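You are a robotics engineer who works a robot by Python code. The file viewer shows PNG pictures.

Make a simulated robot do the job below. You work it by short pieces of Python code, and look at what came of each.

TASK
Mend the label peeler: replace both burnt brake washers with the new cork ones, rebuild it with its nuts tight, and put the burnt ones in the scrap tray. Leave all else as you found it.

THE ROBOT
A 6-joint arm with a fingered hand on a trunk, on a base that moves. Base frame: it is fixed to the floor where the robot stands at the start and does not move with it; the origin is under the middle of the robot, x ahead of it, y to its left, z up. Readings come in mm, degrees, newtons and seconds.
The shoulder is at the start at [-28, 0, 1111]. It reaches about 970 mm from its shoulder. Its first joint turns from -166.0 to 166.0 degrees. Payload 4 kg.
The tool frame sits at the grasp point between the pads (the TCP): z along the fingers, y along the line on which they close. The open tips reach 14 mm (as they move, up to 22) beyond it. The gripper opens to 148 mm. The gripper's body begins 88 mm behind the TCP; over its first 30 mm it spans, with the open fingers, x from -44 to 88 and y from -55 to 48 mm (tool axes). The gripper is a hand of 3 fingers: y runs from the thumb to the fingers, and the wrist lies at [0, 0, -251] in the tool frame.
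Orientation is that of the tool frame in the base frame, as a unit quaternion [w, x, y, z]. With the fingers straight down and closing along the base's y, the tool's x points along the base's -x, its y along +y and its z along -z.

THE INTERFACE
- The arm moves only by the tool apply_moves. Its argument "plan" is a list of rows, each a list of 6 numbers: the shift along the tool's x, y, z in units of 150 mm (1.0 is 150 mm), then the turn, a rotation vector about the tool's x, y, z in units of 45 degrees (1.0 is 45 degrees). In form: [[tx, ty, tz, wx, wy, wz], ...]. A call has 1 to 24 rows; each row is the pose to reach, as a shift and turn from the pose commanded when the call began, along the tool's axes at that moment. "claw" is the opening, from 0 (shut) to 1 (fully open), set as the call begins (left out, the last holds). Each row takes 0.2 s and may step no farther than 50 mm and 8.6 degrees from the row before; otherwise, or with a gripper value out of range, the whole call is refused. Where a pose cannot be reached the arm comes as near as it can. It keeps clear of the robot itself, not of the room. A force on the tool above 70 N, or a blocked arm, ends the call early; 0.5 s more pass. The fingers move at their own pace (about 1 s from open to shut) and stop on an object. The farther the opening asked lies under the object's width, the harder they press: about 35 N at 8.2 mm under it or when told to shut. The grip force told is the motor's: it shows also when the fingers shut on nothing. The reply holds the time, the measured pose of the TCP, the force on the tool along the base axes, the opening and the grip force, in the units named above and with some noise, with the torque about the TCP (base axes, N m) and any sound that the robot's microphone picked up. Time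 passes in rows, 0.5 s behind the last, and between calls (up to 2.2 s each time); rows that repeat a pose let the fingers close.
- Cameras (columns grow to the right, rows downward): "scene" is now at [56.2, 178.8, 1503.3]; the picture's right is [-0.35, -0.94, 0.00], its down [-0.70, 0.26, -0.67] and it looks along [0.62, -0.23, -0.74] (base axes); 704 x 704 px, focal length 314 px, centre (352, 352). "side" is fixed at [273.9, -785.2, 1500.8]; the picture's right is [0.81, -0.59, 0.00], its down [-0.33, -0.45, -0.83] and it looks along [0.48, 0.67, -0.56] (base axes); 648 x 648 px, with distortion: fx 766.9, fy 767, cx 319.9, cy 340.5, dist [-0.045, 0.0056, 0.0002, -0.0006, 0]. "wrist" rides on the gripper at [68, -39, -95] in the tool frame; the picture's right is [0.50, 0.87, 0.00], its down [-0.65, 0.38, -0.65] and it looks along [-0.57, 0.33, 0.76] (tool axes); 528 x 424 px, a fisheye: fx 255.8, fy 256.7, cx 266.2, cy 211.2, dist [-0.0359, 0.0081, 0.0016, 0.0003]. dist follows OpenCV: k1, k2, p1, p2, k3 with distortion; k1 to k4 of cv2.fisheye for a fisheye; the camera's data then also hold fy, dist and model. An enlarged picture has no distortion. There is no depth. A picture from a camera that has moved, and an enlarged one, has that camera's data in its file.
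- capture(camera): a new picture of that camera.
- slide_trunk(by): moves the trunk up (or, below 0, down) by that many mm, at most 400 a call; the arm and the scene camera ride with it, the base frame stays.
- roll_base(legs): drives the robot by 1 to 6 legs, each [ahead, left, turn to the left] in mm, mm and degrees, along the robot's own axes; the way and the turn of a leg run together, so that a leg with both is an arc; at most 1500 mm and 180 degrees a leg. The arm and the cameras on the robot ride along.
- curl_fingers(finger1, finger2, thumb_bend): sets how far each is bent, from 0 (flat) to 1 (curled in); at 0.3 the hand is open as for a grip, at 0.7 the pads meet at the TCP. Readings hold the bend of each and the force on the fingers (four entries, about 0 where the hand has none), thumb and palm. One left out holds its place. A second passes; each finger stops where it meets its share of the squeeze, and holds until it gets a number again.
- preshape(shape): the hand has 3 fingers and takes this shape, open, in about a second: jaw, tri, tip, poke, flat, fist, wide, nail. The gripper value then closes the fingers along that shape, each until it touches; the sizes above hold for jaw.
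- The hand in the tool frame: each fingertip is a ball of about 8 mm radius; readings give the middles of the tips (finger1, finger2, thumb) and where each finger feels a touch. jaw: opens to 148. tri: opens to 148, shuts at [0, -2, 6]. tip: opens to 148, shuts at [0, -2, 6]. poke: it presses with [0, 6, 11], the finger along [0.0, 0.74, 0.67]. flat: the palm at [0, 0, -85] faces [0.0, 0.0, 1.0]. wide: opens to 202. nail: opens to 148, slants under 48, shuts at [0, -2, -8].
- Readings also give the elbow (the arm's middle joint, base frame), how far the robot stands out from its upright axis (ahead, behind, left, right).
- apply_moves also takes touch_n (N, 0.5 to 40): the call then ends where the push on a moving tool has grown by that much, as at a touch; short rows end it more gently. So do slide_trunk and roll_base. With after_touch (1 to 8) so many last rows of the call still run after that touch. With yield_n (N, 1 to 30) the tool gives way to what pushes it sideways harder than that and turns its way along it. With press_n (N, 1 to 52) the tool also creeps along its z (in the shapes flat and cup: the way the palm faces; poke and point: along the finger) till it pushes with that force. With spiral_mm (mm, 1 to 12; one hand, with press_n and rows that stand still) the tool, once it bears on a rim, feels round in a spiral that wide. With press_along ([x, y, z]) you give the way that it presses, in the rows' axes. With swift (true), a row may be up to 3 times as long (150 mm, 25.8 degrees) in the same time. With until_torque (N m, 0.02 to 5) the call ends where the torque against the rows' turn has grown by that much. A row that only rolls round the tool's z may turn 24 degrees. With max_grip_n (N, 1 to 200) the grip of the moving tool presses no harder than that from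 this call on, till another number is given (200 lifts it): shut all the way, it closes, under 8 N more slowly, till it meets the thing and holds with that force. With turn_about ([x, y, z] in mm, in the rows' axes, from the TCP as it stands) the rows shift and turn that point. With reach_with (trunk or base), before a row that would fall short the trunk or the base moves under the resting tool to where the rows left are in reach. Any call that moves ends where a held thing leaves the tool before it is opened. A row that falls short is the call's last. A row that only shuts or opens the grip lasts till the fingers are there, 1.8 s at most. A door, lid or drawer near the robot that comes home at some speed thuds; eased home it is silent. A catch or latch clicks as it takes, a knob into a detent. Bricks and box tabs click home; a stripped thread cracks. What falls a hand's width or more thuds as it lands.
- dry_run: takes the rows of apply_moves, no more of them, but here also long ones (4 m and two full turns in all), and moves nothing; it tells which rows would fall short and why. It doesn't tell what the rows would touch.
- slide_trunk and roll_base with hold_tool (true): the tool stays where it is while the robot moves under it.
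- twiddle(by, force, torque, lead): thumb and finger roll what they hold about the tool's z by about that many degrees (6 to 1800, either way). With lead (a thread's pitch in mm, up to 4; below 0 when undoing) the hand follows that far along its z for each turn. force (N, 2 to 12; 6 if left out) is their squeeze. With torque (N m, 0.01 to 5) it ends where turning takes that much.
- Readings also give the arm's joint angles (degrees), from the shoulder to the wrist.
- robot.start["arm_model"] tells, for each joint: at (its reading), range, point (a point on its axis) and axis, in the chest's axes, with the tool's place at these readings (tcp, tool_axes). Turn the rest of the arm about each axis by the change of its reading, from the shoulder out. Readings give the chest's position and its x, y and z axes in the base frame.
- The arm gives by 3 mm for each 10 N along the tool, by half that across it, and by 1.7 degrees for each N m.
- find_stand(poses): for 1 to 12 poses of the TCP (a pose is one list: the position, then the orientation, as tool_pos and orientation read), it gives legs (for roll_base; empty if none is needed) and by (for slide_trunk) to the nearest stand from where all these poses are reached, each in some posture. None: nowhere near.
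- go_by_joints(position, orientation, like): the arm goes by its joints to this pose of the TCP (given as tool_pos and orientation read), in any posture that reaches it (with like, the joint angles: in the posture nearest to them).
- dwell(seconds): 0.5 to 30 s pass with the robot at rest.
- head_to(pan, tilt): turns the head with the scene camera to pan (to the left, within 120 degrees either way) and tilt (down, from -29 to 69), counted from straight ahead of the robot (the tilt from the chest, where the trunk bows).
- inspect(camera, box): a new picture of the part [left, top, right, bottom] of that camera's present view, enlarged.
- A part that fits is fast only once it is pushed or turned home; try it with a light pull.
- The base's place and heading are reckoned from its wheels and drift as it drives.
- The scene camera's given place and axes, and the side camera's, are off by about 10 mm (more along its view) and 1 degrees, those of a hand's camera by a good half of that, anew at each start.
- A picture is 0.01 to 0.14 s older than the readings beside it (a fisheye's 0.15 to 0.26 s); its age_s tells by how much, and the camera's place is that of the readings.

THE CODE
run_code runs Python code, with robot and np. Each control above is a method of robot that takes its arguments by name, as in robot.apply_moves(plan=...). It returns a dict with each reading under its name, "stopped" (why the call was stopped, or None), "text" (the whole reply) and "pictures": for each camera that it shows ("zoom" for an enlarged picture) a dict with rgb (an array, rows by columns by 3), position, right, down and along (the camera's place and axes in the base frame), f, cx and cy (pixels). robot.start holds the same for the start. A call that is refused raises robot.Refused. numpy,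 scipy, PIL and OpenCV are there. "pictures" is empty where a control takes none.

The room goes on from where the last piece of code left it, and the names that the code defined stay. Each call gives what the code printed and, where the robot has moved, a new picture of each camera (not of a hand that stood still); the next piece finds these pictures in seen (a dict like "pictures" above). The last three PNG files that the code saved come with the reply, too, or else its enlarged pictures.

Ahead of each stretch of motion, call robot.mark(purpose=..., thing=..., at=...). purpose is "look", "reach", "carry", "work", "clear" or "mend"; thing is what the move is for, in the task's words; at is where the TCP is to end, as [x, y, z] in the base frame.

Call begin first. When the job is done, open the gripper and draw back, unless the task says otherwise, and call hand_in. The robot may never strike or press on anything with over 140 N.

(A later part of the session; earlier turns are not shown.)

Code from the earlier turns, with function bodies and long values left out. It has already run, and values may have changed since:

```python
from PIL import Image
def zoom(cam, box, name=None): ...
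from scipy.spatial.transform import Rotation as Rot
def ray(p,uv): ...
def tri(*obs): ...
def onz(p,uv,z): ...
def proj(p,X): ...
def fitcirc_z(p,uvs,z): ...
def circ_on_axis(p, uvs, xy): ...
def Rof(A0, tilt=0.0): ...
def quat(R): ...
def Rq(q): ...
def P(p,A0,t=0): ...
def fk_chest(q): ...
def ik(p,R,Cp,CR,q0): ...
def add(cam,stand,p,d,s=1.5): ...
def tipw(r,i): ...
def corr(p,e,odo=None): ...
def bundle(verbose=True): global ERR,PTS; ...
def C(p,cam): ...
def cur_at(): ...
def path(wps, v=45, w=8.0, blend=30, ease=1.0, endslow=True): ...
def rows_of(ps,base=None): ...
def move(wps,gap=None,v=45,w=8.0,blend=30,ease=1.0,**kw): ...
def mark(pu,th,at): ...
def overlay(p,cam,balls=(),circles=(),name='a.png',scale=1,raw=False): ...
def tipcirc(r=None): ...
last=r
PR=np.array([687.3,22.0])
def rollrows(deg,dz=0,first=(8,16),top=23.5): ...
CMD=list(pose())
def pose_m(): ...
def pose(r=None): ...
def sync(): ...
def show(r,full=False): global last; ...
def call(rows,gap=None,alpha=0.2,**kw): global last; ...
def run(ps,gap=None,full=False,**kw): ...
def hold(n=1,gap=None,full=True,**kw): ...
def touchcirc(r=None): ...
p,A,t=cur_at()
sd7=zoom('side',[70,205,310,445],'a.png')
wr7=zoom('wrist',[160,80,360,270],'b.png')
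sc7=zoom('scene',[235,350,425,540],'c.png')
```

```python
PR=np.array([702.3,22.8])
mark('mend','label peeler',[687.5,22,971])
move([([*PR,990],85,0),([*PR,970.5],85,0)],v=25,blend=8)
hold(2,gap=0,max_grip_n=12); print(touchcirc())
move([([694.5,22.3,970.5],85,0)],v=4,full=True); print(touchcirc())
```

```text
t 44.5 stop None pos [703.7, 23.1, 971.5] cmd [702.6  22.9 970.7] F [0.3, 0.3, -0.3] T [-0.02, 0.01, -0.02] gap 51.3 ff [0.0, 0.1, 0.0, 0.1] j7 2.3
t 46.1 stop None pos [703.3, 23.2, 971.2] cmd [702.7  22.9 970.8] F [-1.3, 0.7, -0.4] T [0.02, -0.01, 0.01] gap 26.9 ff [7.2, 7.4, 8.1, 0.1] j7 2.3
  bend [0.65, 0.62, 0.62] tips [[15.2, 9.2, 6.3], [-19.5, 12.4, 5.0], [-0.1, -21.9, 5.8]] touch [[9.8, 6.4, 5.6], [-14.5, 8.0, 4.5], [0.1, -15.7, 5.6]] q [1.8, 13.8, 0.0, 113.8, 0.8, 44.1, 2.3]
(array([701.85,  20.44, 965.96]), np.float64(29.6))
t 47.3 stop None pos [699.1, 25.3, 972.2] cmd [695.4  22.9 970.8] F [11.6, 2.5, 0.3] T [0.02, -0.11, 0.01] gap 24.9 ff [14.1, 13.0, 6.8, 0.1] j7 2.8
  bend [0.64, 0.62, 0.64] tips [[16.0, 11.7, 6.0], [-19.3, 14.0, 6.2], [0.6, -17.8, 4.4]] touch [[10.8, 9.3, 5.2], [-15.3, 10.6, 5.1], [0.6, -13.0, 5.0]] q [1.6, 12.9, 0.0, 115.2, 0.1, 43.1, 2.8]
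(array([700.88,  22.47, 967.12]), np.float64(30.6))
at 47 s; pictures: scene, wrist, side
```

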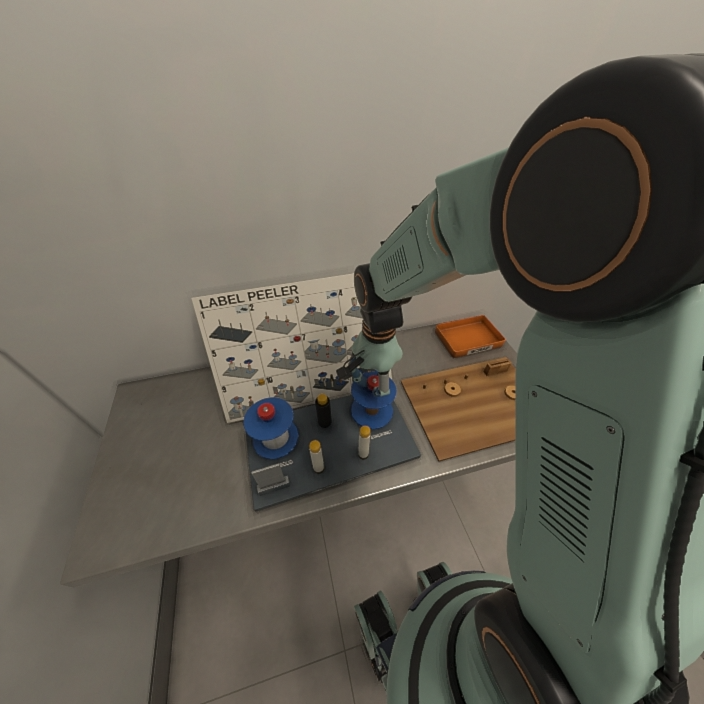

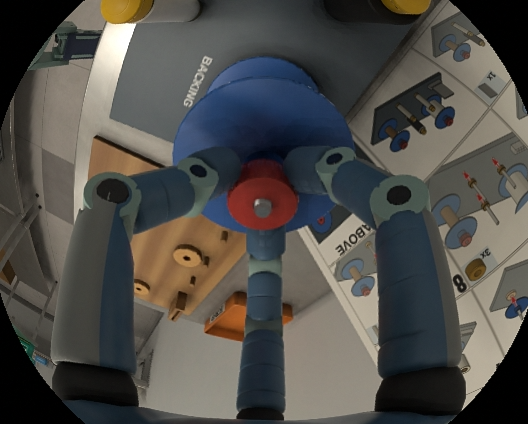

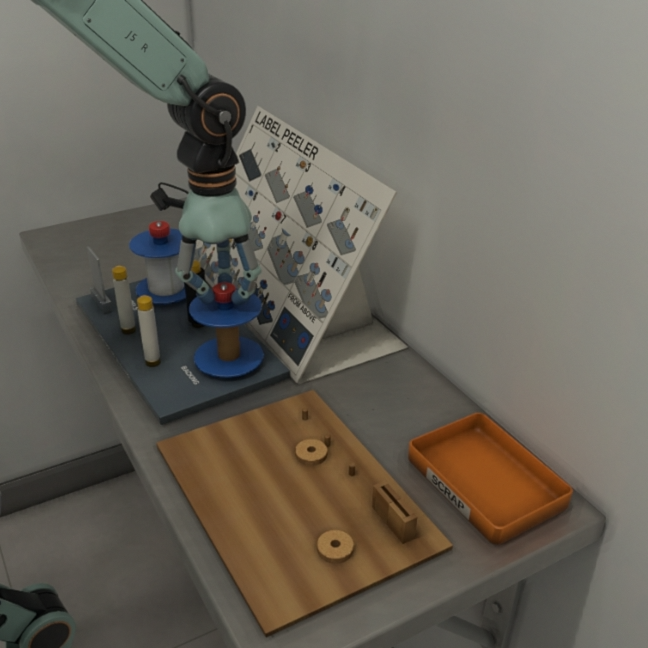

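```python
move([([686,21.5,970.5],85,0)],v=3,full=True,alpha=0); print(touchcirc())
sc=zoom('scene',[235,350,425,540],'c.png')
```

```text
t 48.6 stop None pos [691.4, 21.7, 971.0] cmd [686.   21.5 970.5] F [14.4, 0.0, -0.2] T [0.02, -0.16, 0.01] gap 24.6 ff [14.2, 14.2, 4.5, 0.0] j7 2.6
  bend [0.63, 0.61, 0.64] tips [[16.0, 13.7, 6.1], [-19.7, 15.8, 6.0], [-0.2, -16.6, 4.8]] touch [[11.5, 9.6, 5.8], [-15.3, 12.4, 5.4], [0.0, -11.2, 4.6]] q [1.8, 11.8, 0.0, 117.0, 0.0, 42.2, 2.6]
(array([695.06,  18.72, 965.77]), np.float64(30.6))
at 49 s; pictures: scene, wrist, side, c.png
```

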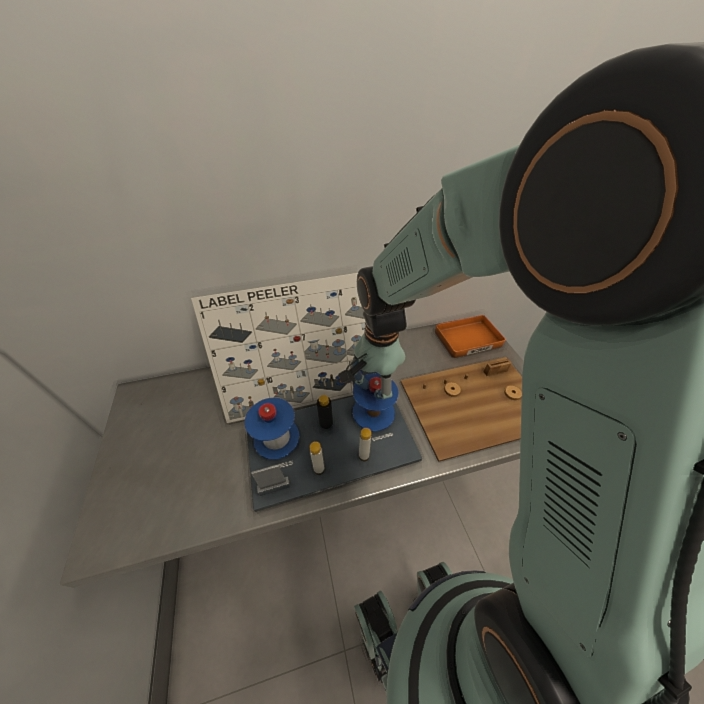

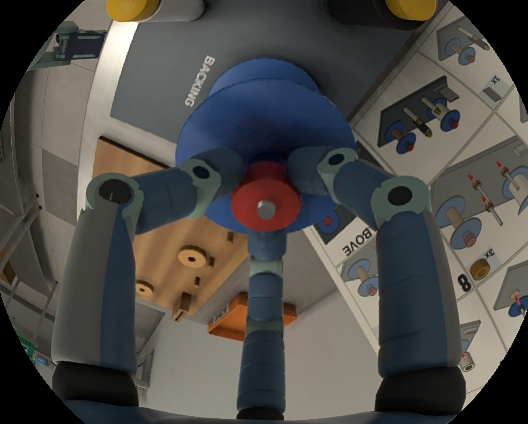

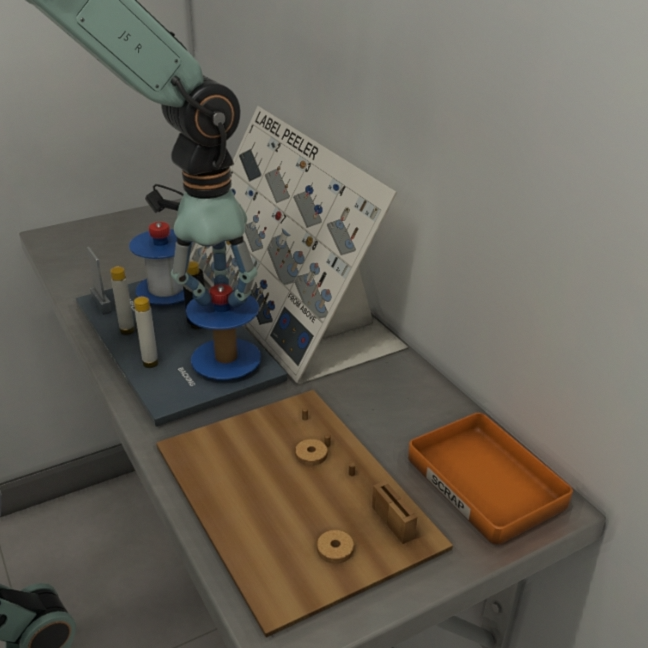

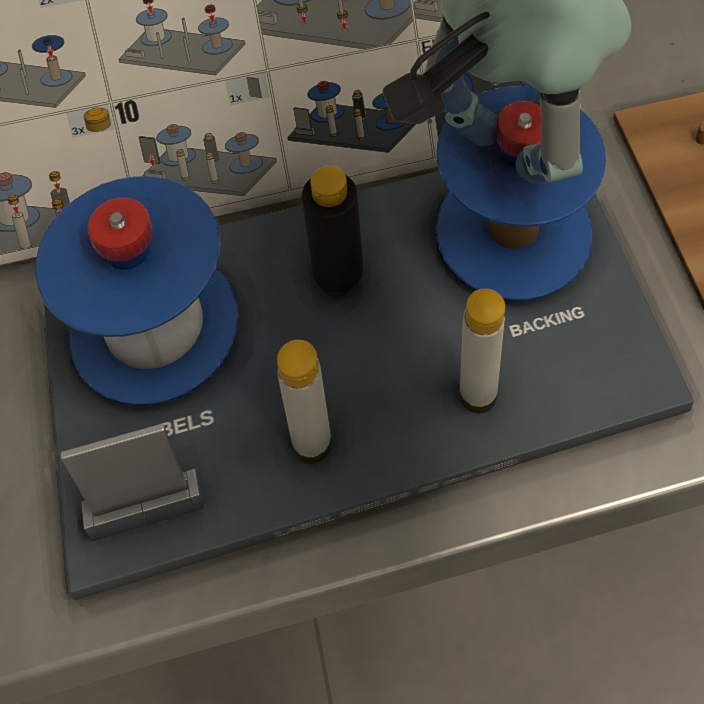

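```python
PR=onz(C(sc,'scene'),(525,120),977)[:2]; print(PR)
mark('work','right nut',[*PR,971])
move([([PR[0]+0.3,PR[1],970.5],85,0)],v=10,full=True); print(touchcirc())
def swirl(r=None):
    T=np.array((r or last)['fingertips']); az=np.degrees(np.arctan2(T[:,1],T[:,0]))
    return ((az-[30,150,-90]+180)%360-180).round(1), np.hypot(T[:,0],T[:,1]).round(1)
for i in range(3):
    r=call(rollrows(-12,first=(6,6))); show(r); print('   ',swirl(),touchcirc(),np.array(r['fingertips'])[:,2])
    if r['stopped'] or np.hypot(*r['contact_force'][:2])>8 or abs(swirl()[0].mean())>25: break
```

```text
[694.60337281  20.56388227]
t 49.5 stop None pos [695.1, 22.4, 970.9] cmd [694.9  20.9 970.6] F [3.0, 1.6, 1.6] T [0.0, 0.01, 0.01] gap 26.5 ff [11.7, 11.8, 9.6, 0.0] j7 2.6
  bend [0.64, 0.62, 0.63] tips [[16.0, 10.2, 5.3], [-19.4, 12.7, 4.3], [-1.3, -19.3, 4.8]] touch [[10.2, 8.6, 5.9], [-15.4, 9.3, 5.5], [0.2, -14.1, 4.7]] q [1.8, 12.8, 0.0, 115.5, 0.1, 43.3, 2.6]
(array([695.67,  19.51, 965.54]), np.float64(30.4))
t 50.3 stop None pos [693.7, 22.9, 971.0] cmd [694.7  21.3 970.7] F [2.8, 3.9, 0.3] T [-0.01, 0.02, -0.15] gap 26.5 ff [11.1, 13.8, 9.6, 0.1] j7 -8.8
    (array([10.6,  4.4, -3.9]), array([18.3, 22.7, 19.3])) (array([695.04,  19.12, 965.74]), np.float64(30.1)) [5.1 5.  4.8]
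t 51.1 stop None pos [693.2, 22.7, 970.9] cmd [694.4  21.6 970.7] F [0.1, 2.8, 0.0] T [-0.04, 0.01, -0.35] gap 26.5 ff [13.2, 14.9, 12.1, 0.0] j7 -20.8
    (array([17.2,  9.4,  0.8]), array([18.8, 23.6, 20.5])) (array([694.16,  19.76, 965.96]), np.float64(29.9)) [5.1 5.4 4.5]
t 52.0 stop None pos [696.3, 21.2, 970.7] cmd [694.8  21.5 970.7] F [3.1, 0.1, 0.0] T [0.0, -0.01, -0.13] gap 26.1 ff [11.7, 8.8, 9.1, 0.0] j7 -33.3
    (array([ -0.3, -12.6,   0.3]), array([16.1, 20.5, 19.5])) (array([696.61,  19.84, 965.63]), np.float64(29.7)) [5.  4.7 5.7]
at 52 s; pictures: scene, wrist, side
```

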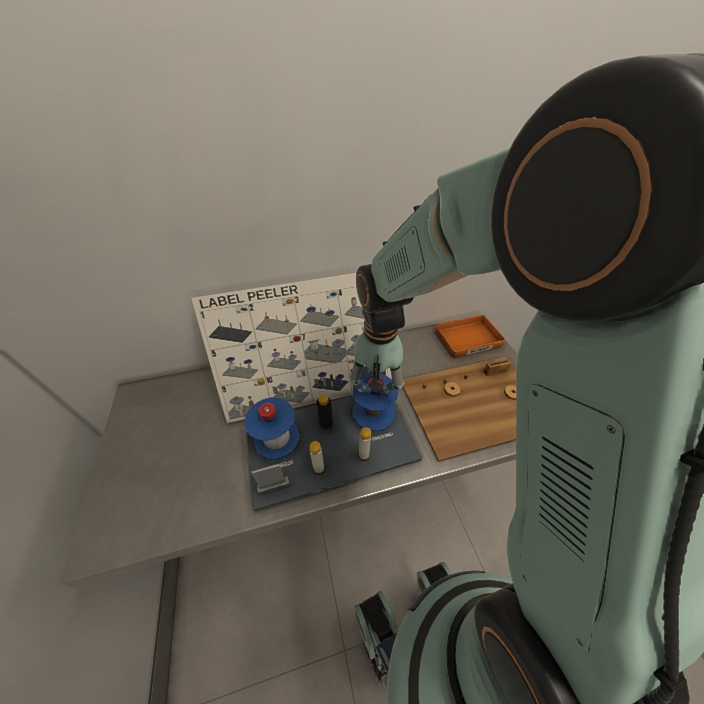

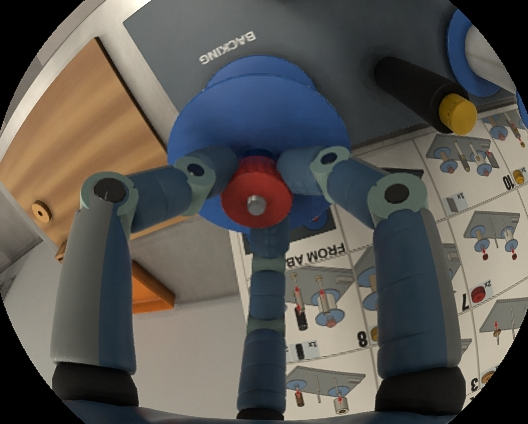

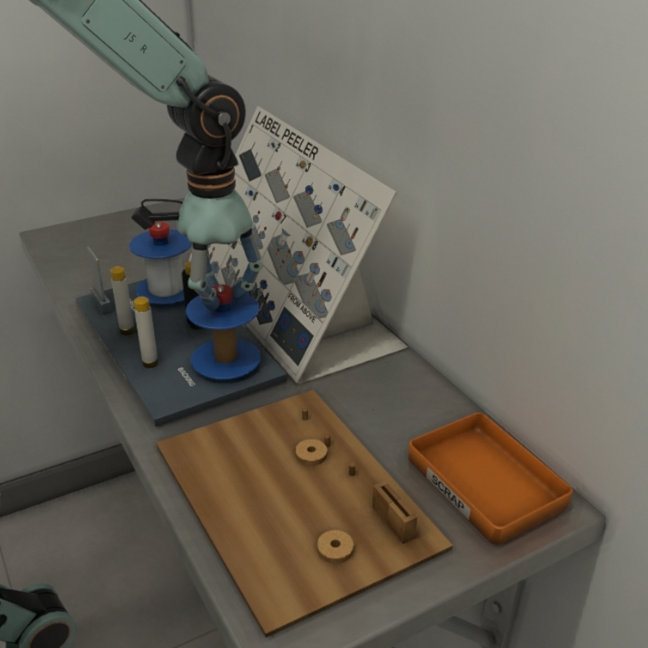

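```python
ims=[zoom('side',[200,274,240,314])['rgb']]
for d in (-7,-15):
    r=call(rollrows(d,first=(8,8))); show(r); print('   ',swirl(),touchcirc(),np.array(r['fingertips'])[:,2])
    ims.append(zoom('side',[200,274,240,314])['rgb'])
Image.fromarray(np.hstack([i[100:560,100:600] for i in ims])).save('a.png')
```

```text
t 52.7 stop None pos [696.4, 21.4, 970.9] cmd [695.1  21.5 970.7] F [3.8, 2.4, -0.2] T [0.0, 0.03, -0.08] gap 26.1 ff [11.0, 9.2, 9.0, 0.0] j7 -40.2
    (array([ 0.1, -9.9,  0. ]), array([16. , 20.6, 20.2])) (array([696.75,  19.95, 965.67]), np.float64(30.5)) [5.2 4.8 5. ]
t 53.6 stop None pos [694.4, 22.2, 969.7] cmd [695.   21.6 970.5] F [0.8, 2.8, 0.3] T [-0.04, 0.01, -0.09] gap 25.8 ff [10.4, 10.6, 10.9, 0.0] j7 -55.5
    (array([ 6.8, -6.3,  0. ]), array([16.9, 20.6, 20.2])) (array([694.36,  19.79, 964.6 ]), np.float64(29.6)) [5.2 5.2 5. ]
at 54 s; pictures: scene, wrist, side, a.png
```

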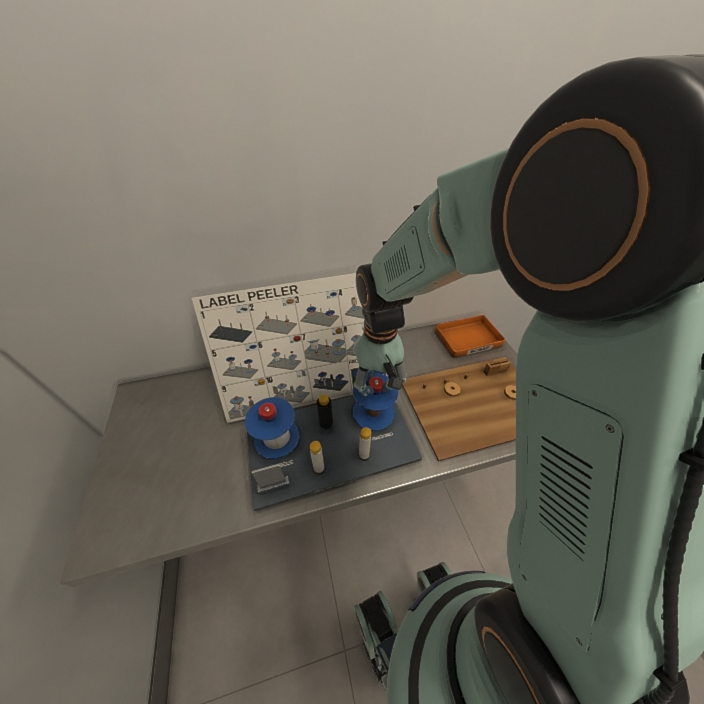

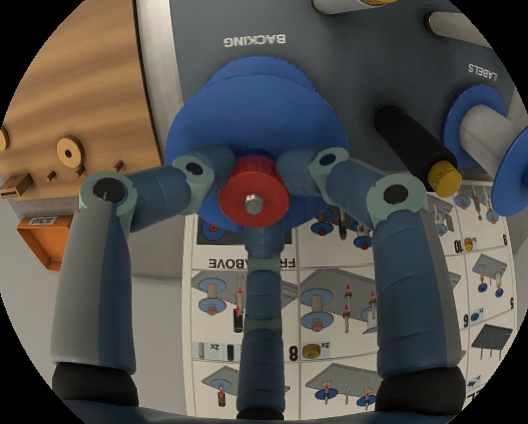

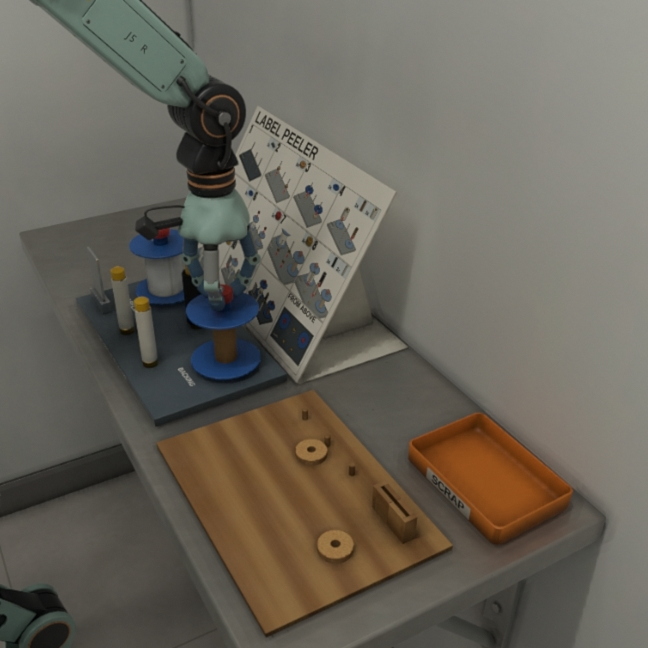

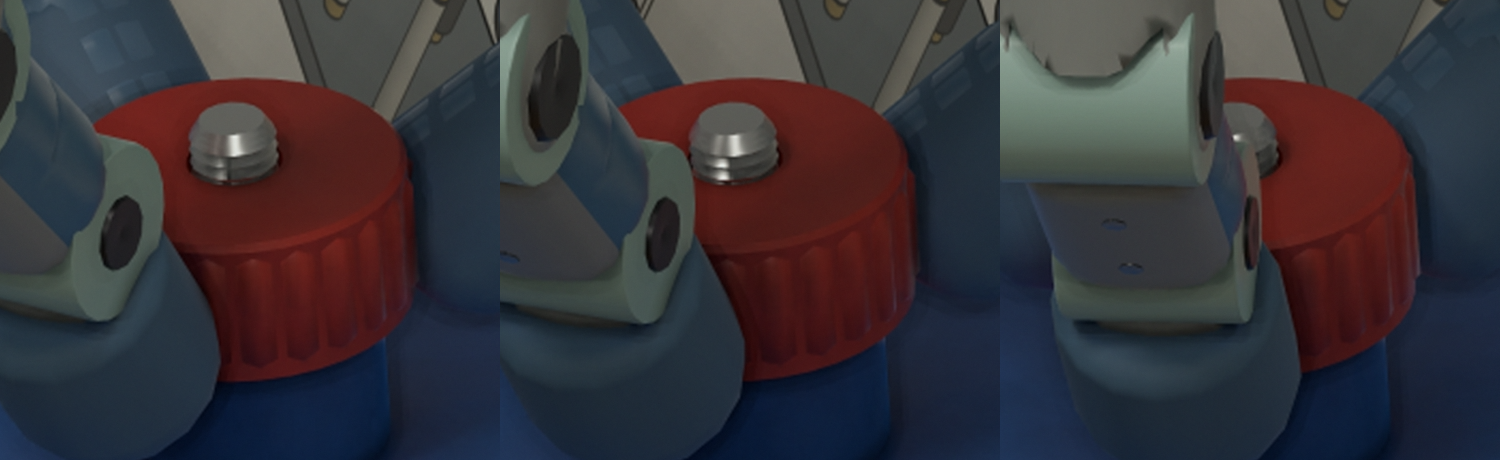

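```python
def roll(toA,xyz,first=(8,16),top=23.5,gap=None,pre=0,full=False,quiet=False,**kw):
    p0,A,t=cur_at(); _,R0=pose()
    rows=rollrows(-(toA-A),0,first,top)
    d=R0.T@(np.array(xyz,float)-p0)/150
    for r in rows:
        s=r[5]/rows[-1][5]; r[:3]=[float(x) for x in d*s]
    r=call([[0]*6]*pre+rows,gap,**kw)
    if not quiet: show(r,full)
    return r
PR=np.array([695.0,20.2])
r=roll(248,[*PR,971.0],first=(6,10),top=14,gap=0,max_grip_n=8,full=True); print(swirl(),touchcirc())
a=zoom('side',[200,274,240,314],'a.png')
```

```text
t 55.7 stop None pos [692.3, 19.2, 971.0] cmd [694.5  20.  971. ] F [-3.7, -4.1, -0.8] T [-0.03, 0.02, -0.04] gap 25.8 ff [6.0, 6.4, 8.4, 0.0] j7 -160.8
  bend [0.66, 0.64, 0.62] tips [[15.2, 8.0, 5.1], [-16.7, 10.0, 5.3], [-0.2, -21.6, 6.1]] touch [[11.8, 4.3, 4.8], [-12.7, 6.9, 5.2], [-1.0, -18.0, 5.7]] q [2.2, 12.6, 0.0, 115.8, 0.1, 43.3, -160.8]
(array([-2.2, -0.9, -0.5]), array([17.2, 19.5, 21.6])) (array([695.57,  19.34, 965.77]), np.float64(30.1))
at 56 s; pictures: scene, wrist, side, a.png
```

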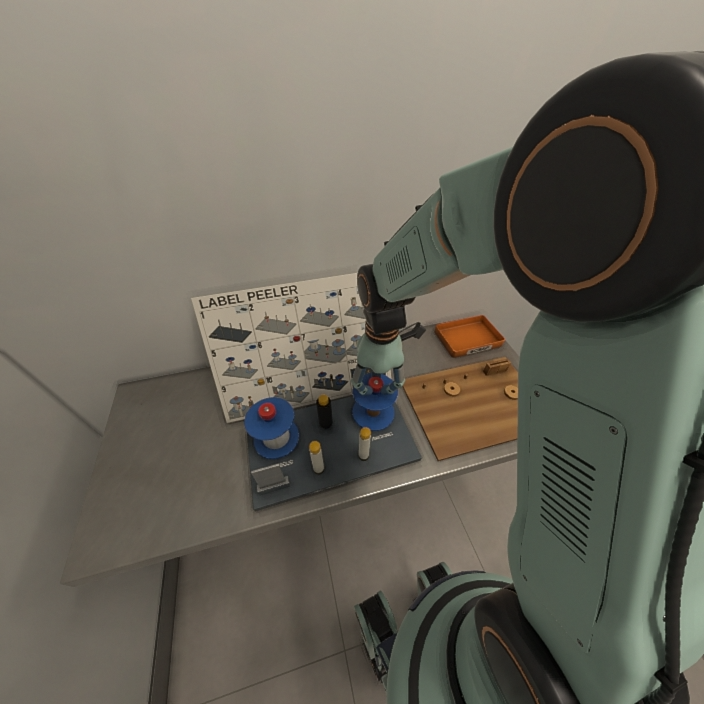

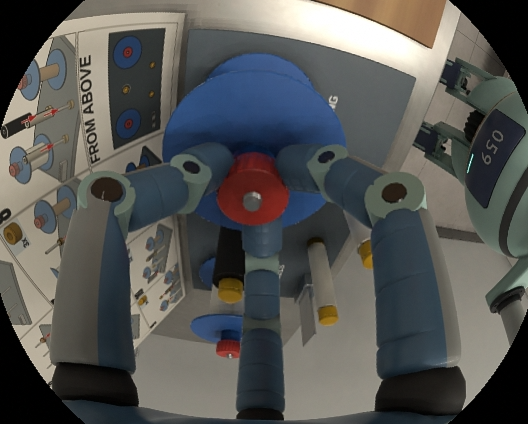

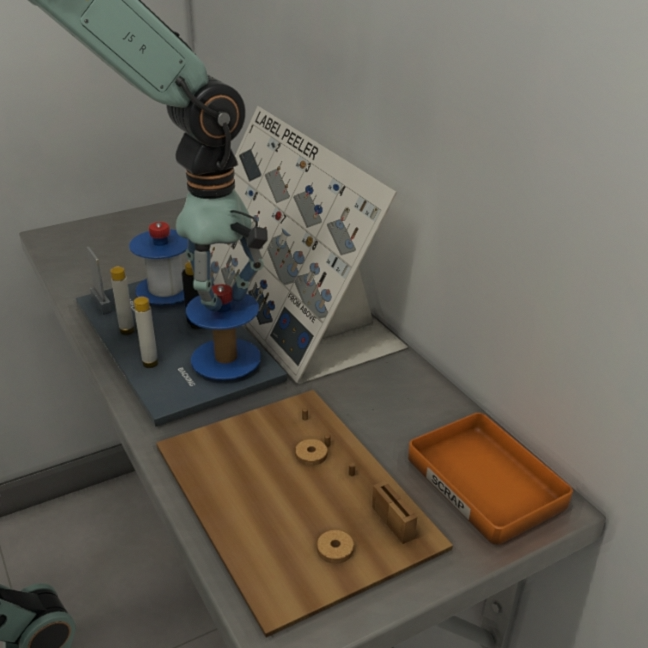

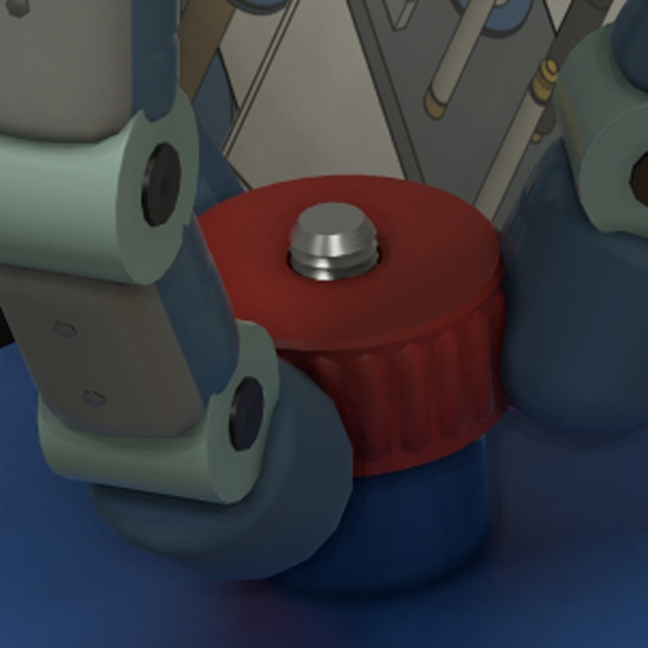

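```python
PR=np.array([695.2,19.8]); PITCH=1.25
ALO,AHI=-72,250
ZN=[971.0]
def unscrew_stroke(P,z,lo=ALO,hi=AHI,grip=8):
    r=roll(lo,[*P,z],first=(4,14),gap=46,quiet=True,alpha=0.3)
    if r['stopped']: show(r,True); return r
    e0=np.array(r['tool_pos'])-[*P,z]
    r=roll(hi,[*P,z+PITCH*(hi-lo)/360],first=(8,16),gap=0,max_grip_n=grip,pre=1,quiet=True,alpha=0)
    print('t',r['clock'],'open err',e0.round(1),'| stop',r['stopped'],'pos',r['tool_pos'],'F',r['contact_force'],'Tz',r['torque'][2],'gap',r['finger_gap'],'ff',[r['finger forces'][i] for i in (0,1,4)],'swirl',swirl()[0],touchcirc())
    return r
r=unscrew_stroke(PR,ZN[0]); ZN[0]+=PITCH*322/360
a=zoom('side',[200,274,240,314],'a.png')
```

```text
t 64.6 open err [-1.3  0.2 -0.3] | stop None pos [694.7, 21.0, 973.2] F [0.1, 1.2, -0.7] Tz -0.02 gap 25.5 ff [4.5, 4.6, 5.8] swirl [-1.4  1.7 -0.3] (array([695.65,  20.48, 967.1 ]), np.float64(30.4))
at 65 s; pictures: scene, wrist, side, a.png
```

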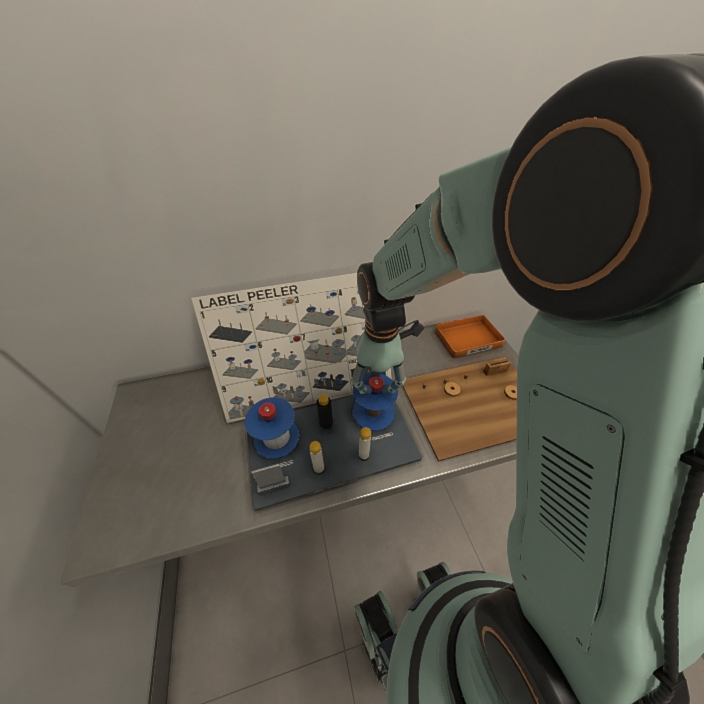

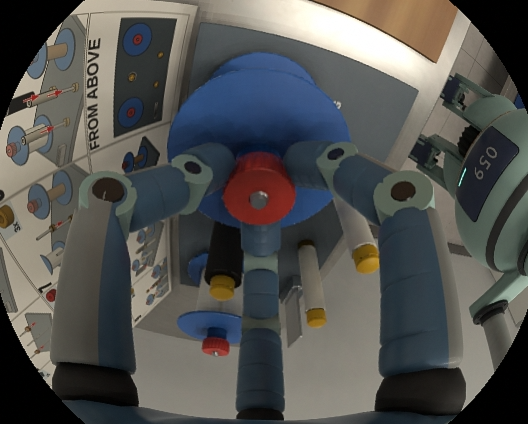

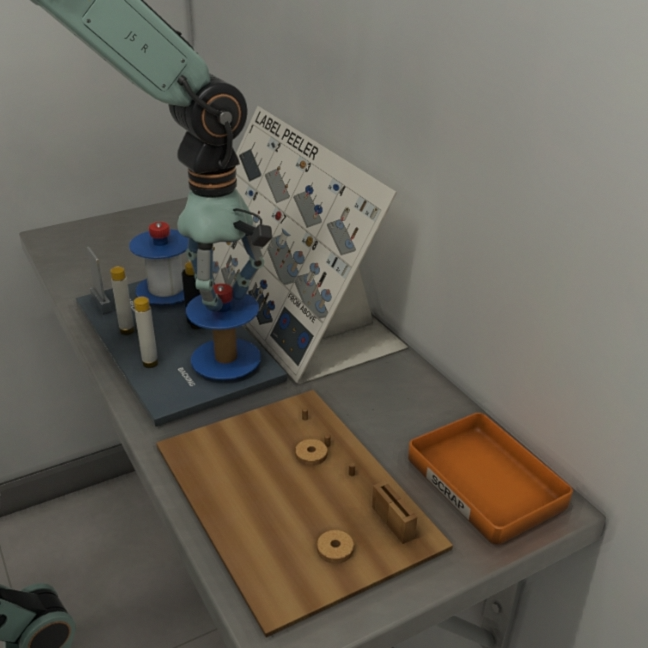

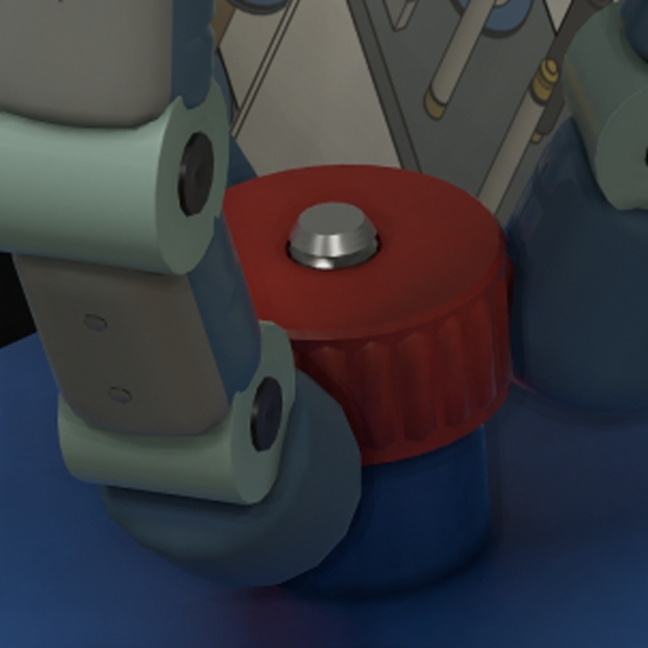

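```python
PR=np.array([695.4,20.1]); NS=1
for i in range(5):
    r=unscrew_stroke(PR,ZN[0]); ZN[0]+=PITCH*322/360; NS+=1
    if r['stopped'] or r['finger_gap']<20: break
a=zoom('side',[200,272,240,312],'a.png')
```

```text
t 73.1 open err [-0.4  0.6  1. ] | stop None pos [695.5, 19.6, 973.4] F [0.4, 0.5, 0.6] Tz -0.04 gap 28.0 ff [6.4, 7.4, 6.3] swirl [-0.2 -0.3 -0.3] (array([696.74,  19.02, 967.93]), np.float64(31.0))
t 81.3 open err [ 0.  -0.9  0.5] | stop None pos [694.4, 19.8, 973.9] F [2.6, 1.2, -1.0] Tz -0.03 gap 25.3 ff [6.7, 7.1, 9.7] swirl [-0.3  0.1 -0.3] (array([693.05,  19.41, 967.9 ]), np.float64(30.9))
t 89.3 open err [-0.8 -0.2  1.1] | stop None pos [696.2, 20.1, 975.4] F [1.3, 1.6, 0.4] Tz -0.03 gap 26.0 ff [5.2, 6.0, 5.8] swirl [ 0.5 -0.1 -0.5] (array([695.88,  19.38, 969.23]), np.float64(31.1))
t 97.4 open err [ 0.7 -0.4 -0.2] | stop None pos [695.2, 19.8, 977.5] F [0.6, 0.6, 0.3] Tz 0.01 gap 27.1 ff [6.9, 6.9, 7.4] swirl [2.7 0.2 0. ] (array([695.79,  18.43, 971.84]), np.float64(30.6))
t 106.0 open err [-0.2 -0.5  1. ] | stop None pos [695.8, 20.8, 977.0] F [0.3, 0.2, -0.2] Tz 0.0 gap 24.7 ff [7.3, 6.9, 8.6] swirl [-3.1 -0.2  0.8] (array([695.08,  20.61, 971.5 ]), np.float64(31.1))
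at 106 s; pictures: scene, wrist, side, a.png
```

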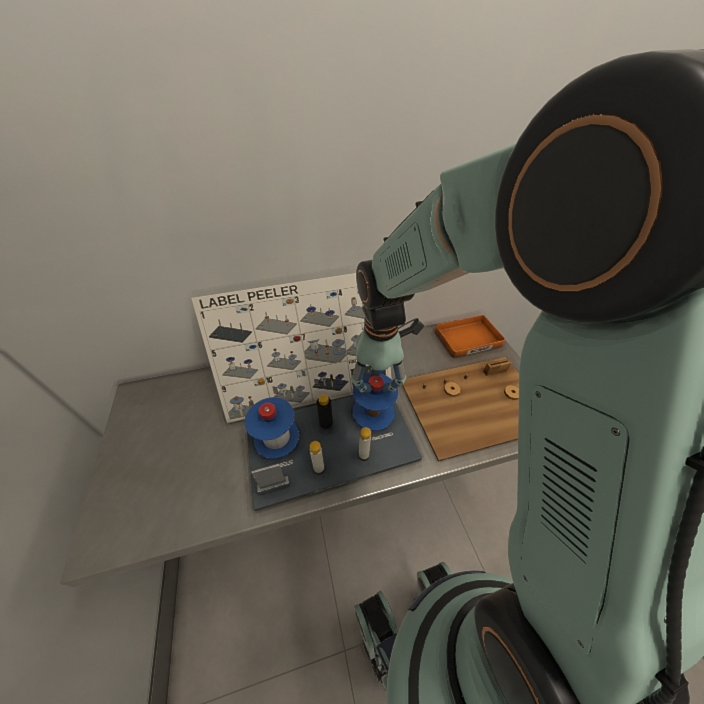

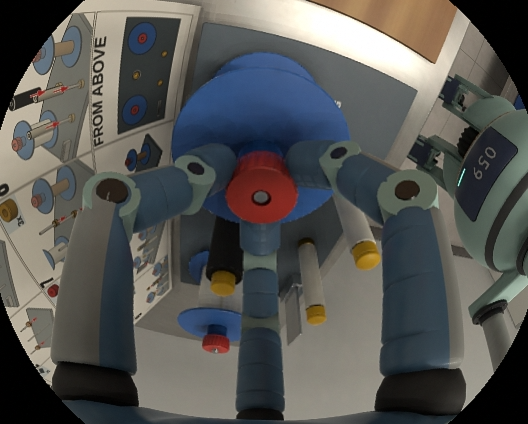

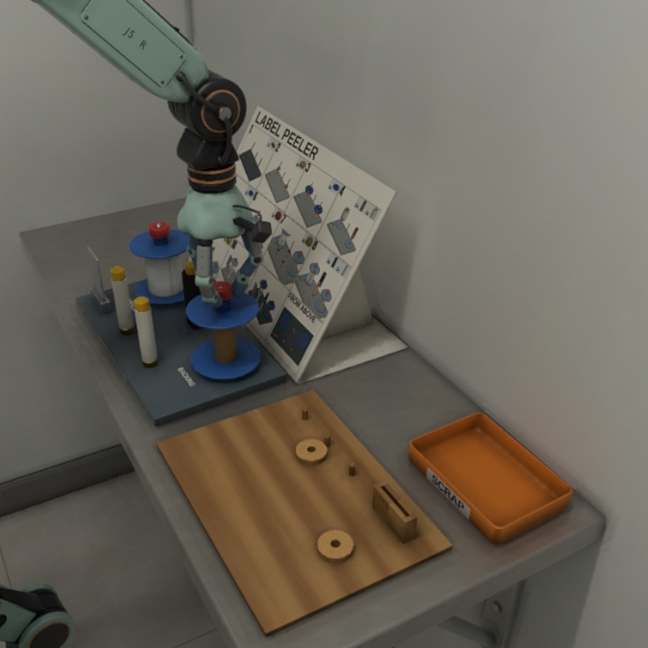

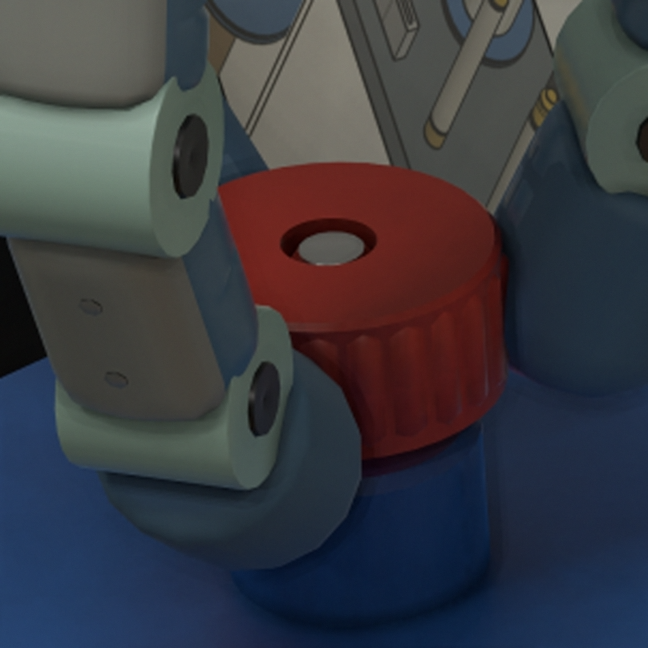

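```python
ZB=840.7
NUTR=np.array([662.,-263.])
def touch_down(z_to,n=2.0,v=5,full=False,**kw):
    p,A,t=cur_at()
    return run(path([([p[0],p[1],z_to],A,t)],v=v,ease=0),touch_n=n,full=full,**kw)
mark('carry','right nut',[*NUTR,854])
r=move([([*PR,1002],246,0)],v=15)
print(touchcirc())
if not r['stopped'] and r['finger_gap']>20:
    r=move([([PR[0]-3,PR[1]-30,1010],238,0),([*NUTR,920],197,0),([*NUTR,862],195,0)],blend=50)
    r=touch_down(848,full=True)
zoom('side',[280,400,400,520],'a.png');
```

```text
t 107.0 stop None pos [694.4, 20.2, 1002.0] cmd [ 695.2   20.1 1002. ] F [0.1, 0.4, -0.6] T [-0.01, 0.07, 0.02] gap 25.1 ff [7.3, 7.8, 8.4, 0.0] j7 -158.9
(array([693.71,  19.4 , 996.07]), np.float64(30.7))
t 109.6 stop None pos [662.7, -261.3, 860.7] cmd [ 662.1 -262.7  861.7] F [-1.4, 0.0, -0.5] T [0.02, -0.04, 0.0] gap 24.9 ff [6.8, 7.6, 8.5, 0.0] j7 -148.3
t 110.6 stop stopped in row 3: the force on the tool changed by as much as was asked; the commanded pose now lies on the row's line, as far along as the tool got pos [662.3, -261.7, 857.5] cmd [ 662.3 -261.7  857.5] F [-1.3, 0.7, -0.2] T [-0.01, 0.04, -0.01] gap 25.1 ff [6.8, 7.9, 9.4, 0.1] j7 -148.5
  bend [0.63, 0.64, 0.64] tips [[19.2, 11.0, 5.3], [-17.2, 9.3, 5.9], [0.3, -20.5, 6.8]] touch [[14.4, 8.0, 5.1], [-12.5, 7.3, 6.1], [0.2, -14.9, 6.3]] q [36.6, 34.0, 0.0, 104.5, 8.4, 35.1, -148.5]
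at 111 s; pictures: scene, wrist, side, a.png
```

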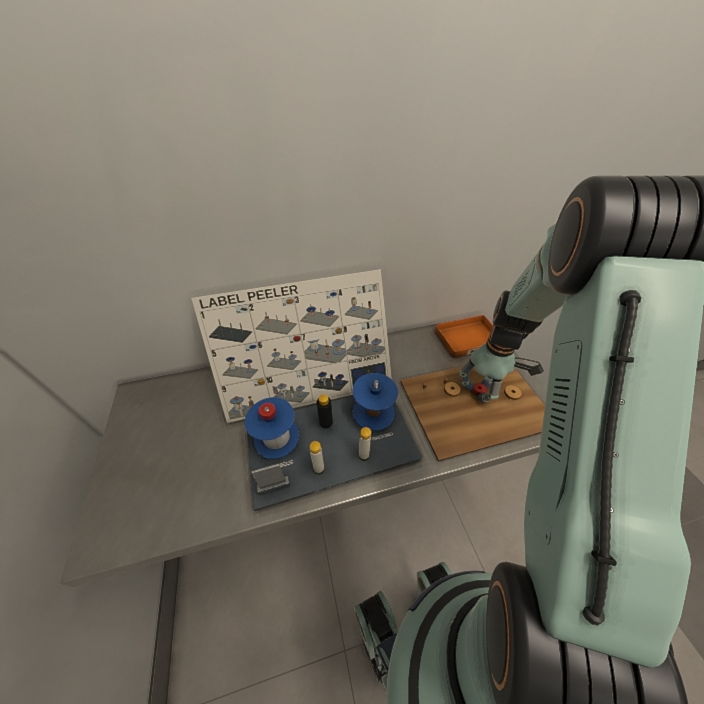

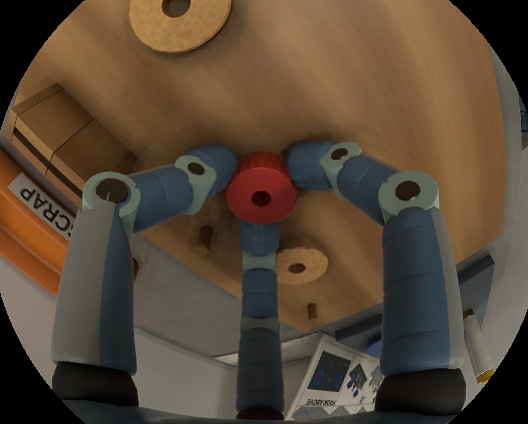

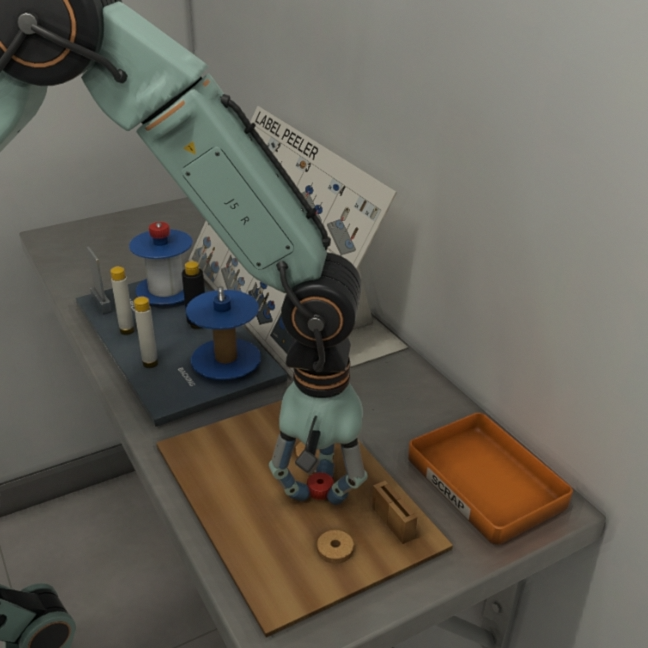

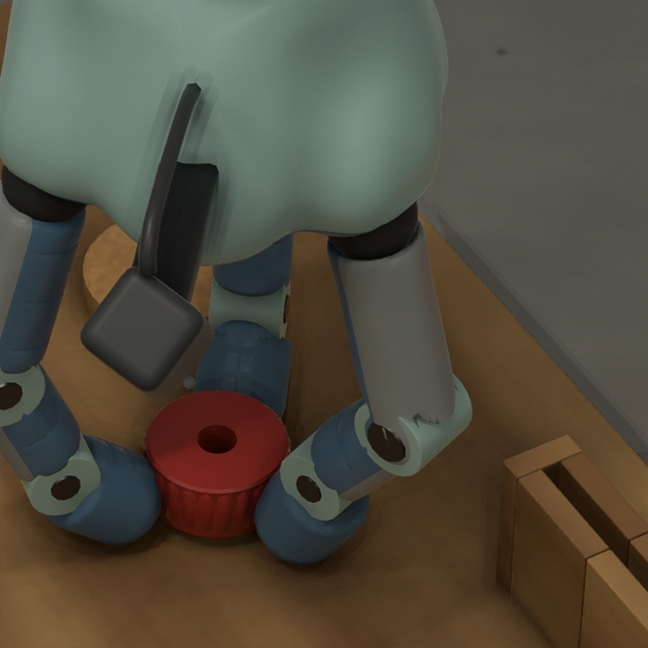

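```python
r=touch_down(848,n=3,v=3,full=True)
zoom('side',[280,400,400,520],'a.png');
```

```text
t 111.5 stop stopped in row 2: the force on the tool changed by as much as was asked; the commanded pose now lies on the row's line, as far along as the tool got pos [663.5, -262.3, 858.6] cmd [ 663.5 -262.3  858.6] F [0.0, -0.7, 1.9] T [-0.04, 0.04, 0.01] gap 25.3 ff [6.9, 7.7, 9.7, 0.0] j7 -148.5
  bend [0.63, 0.64, 0.64] tips [[19.2, 11.0, 5.3], [-17.2, 9.3, 5.9], [0.3, -20.5, 6.8]] touch [[13.8, 7.4, 5.1], [-13.2, 6.4, 6.0], [0.9, -14.9, 7.3]] q [36.6, 34.0, 0.0, 104.4, 8.4, 35.0, -148.5]
at 112 s; pictures: scene, wrist, side, a.png
```

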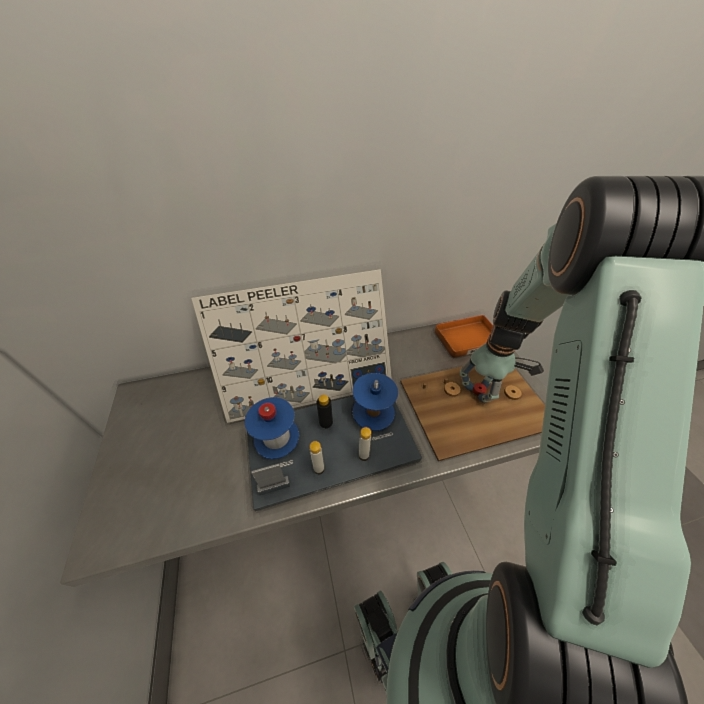

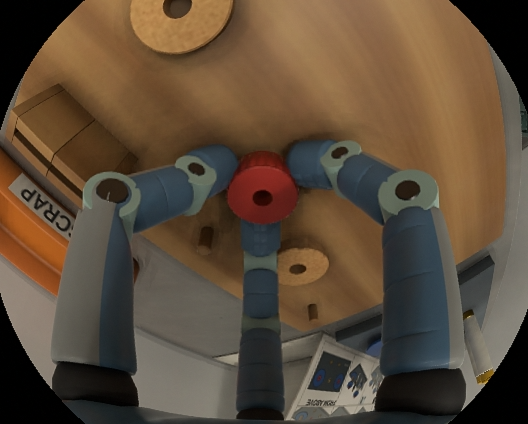

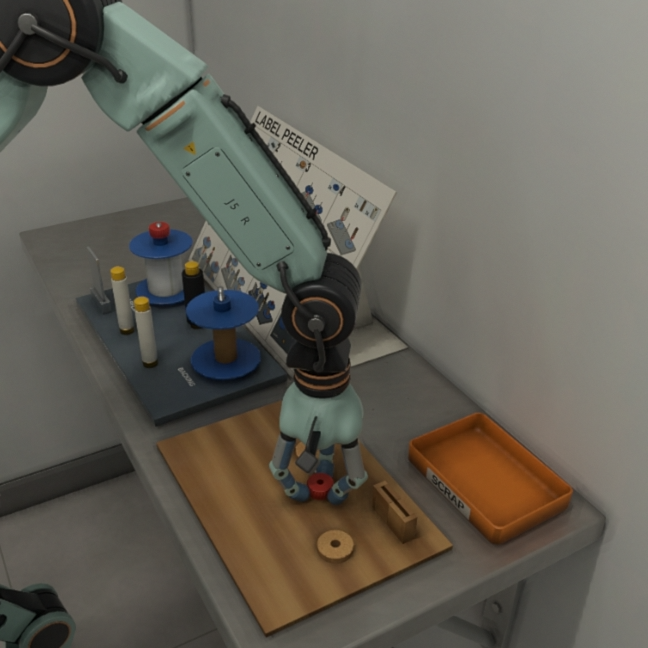

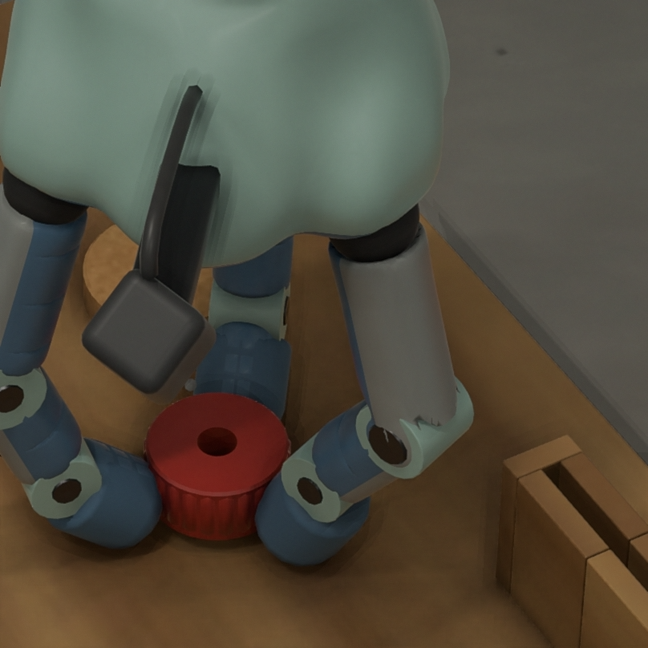

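```python
PARK={'nutR':(np.array([663.,-262.,857.7]),195)}
wrN=zoom('wrist',[100,0,360,330],'b.png')
def release(gap,n=1):
    # open in place before drawing back
    return call([[0]*6]*n,gap)
mark('clear','right nut',[663,-262,900])
release(44)
p,A,t=cur_at()
mark('reach','right upper flange',[*PR,958])
r=move([([p[0],p[1],915],A,0),([PR[0]-3,PR[1]-75,1012],190,0),([*PR,1012],190,0),([*PR,958],190,0)],blend=[35,40,25])
hold(2,gap=0,max_grip_n=8); print(touchcirc())
zoom('side',[170,255,270,355],'a.png');
```

```text
t 115.5 stop None pos [695.4, 18.8, 959.2] cmd [695.4  19.8 958.2] F [0.2, -1.0, 7.8] T [0.09, -0.01, 0.02] gap 45.8 ff [3.1, 3.1, 1.3, 0.0] j7 -102.9
t 116.4 stop None pos [696.5, 19.6, 960.9] cmd [695.6  19.8 958.8] F [1.3, -2.4, 10.0] T [-0.16, -0.03, 0.05] gap 25.1 ff [1.1, 1.3, 7.1, 0.0] j7 -102.5
  bend [0.63, 0.63, 0.64] tips [[17.9, 11.5, 5.5], [-18.6, 11.2, 5.4], [-0.6, -18.7, 6.1]] touch [[15.9, 11.4, 15.4], [-17.8, 10.7, 15.2], [-0.7, -21.6, 14.6]] q [2.1, 14.3, 0.0, 115.6, 0.0, 42.0, -102.5]
(array([697.33,  18.72, 945.83]), np.float64(41.3))
at 116 s; pictures: scene, wrist, side, b.png, a.png
```

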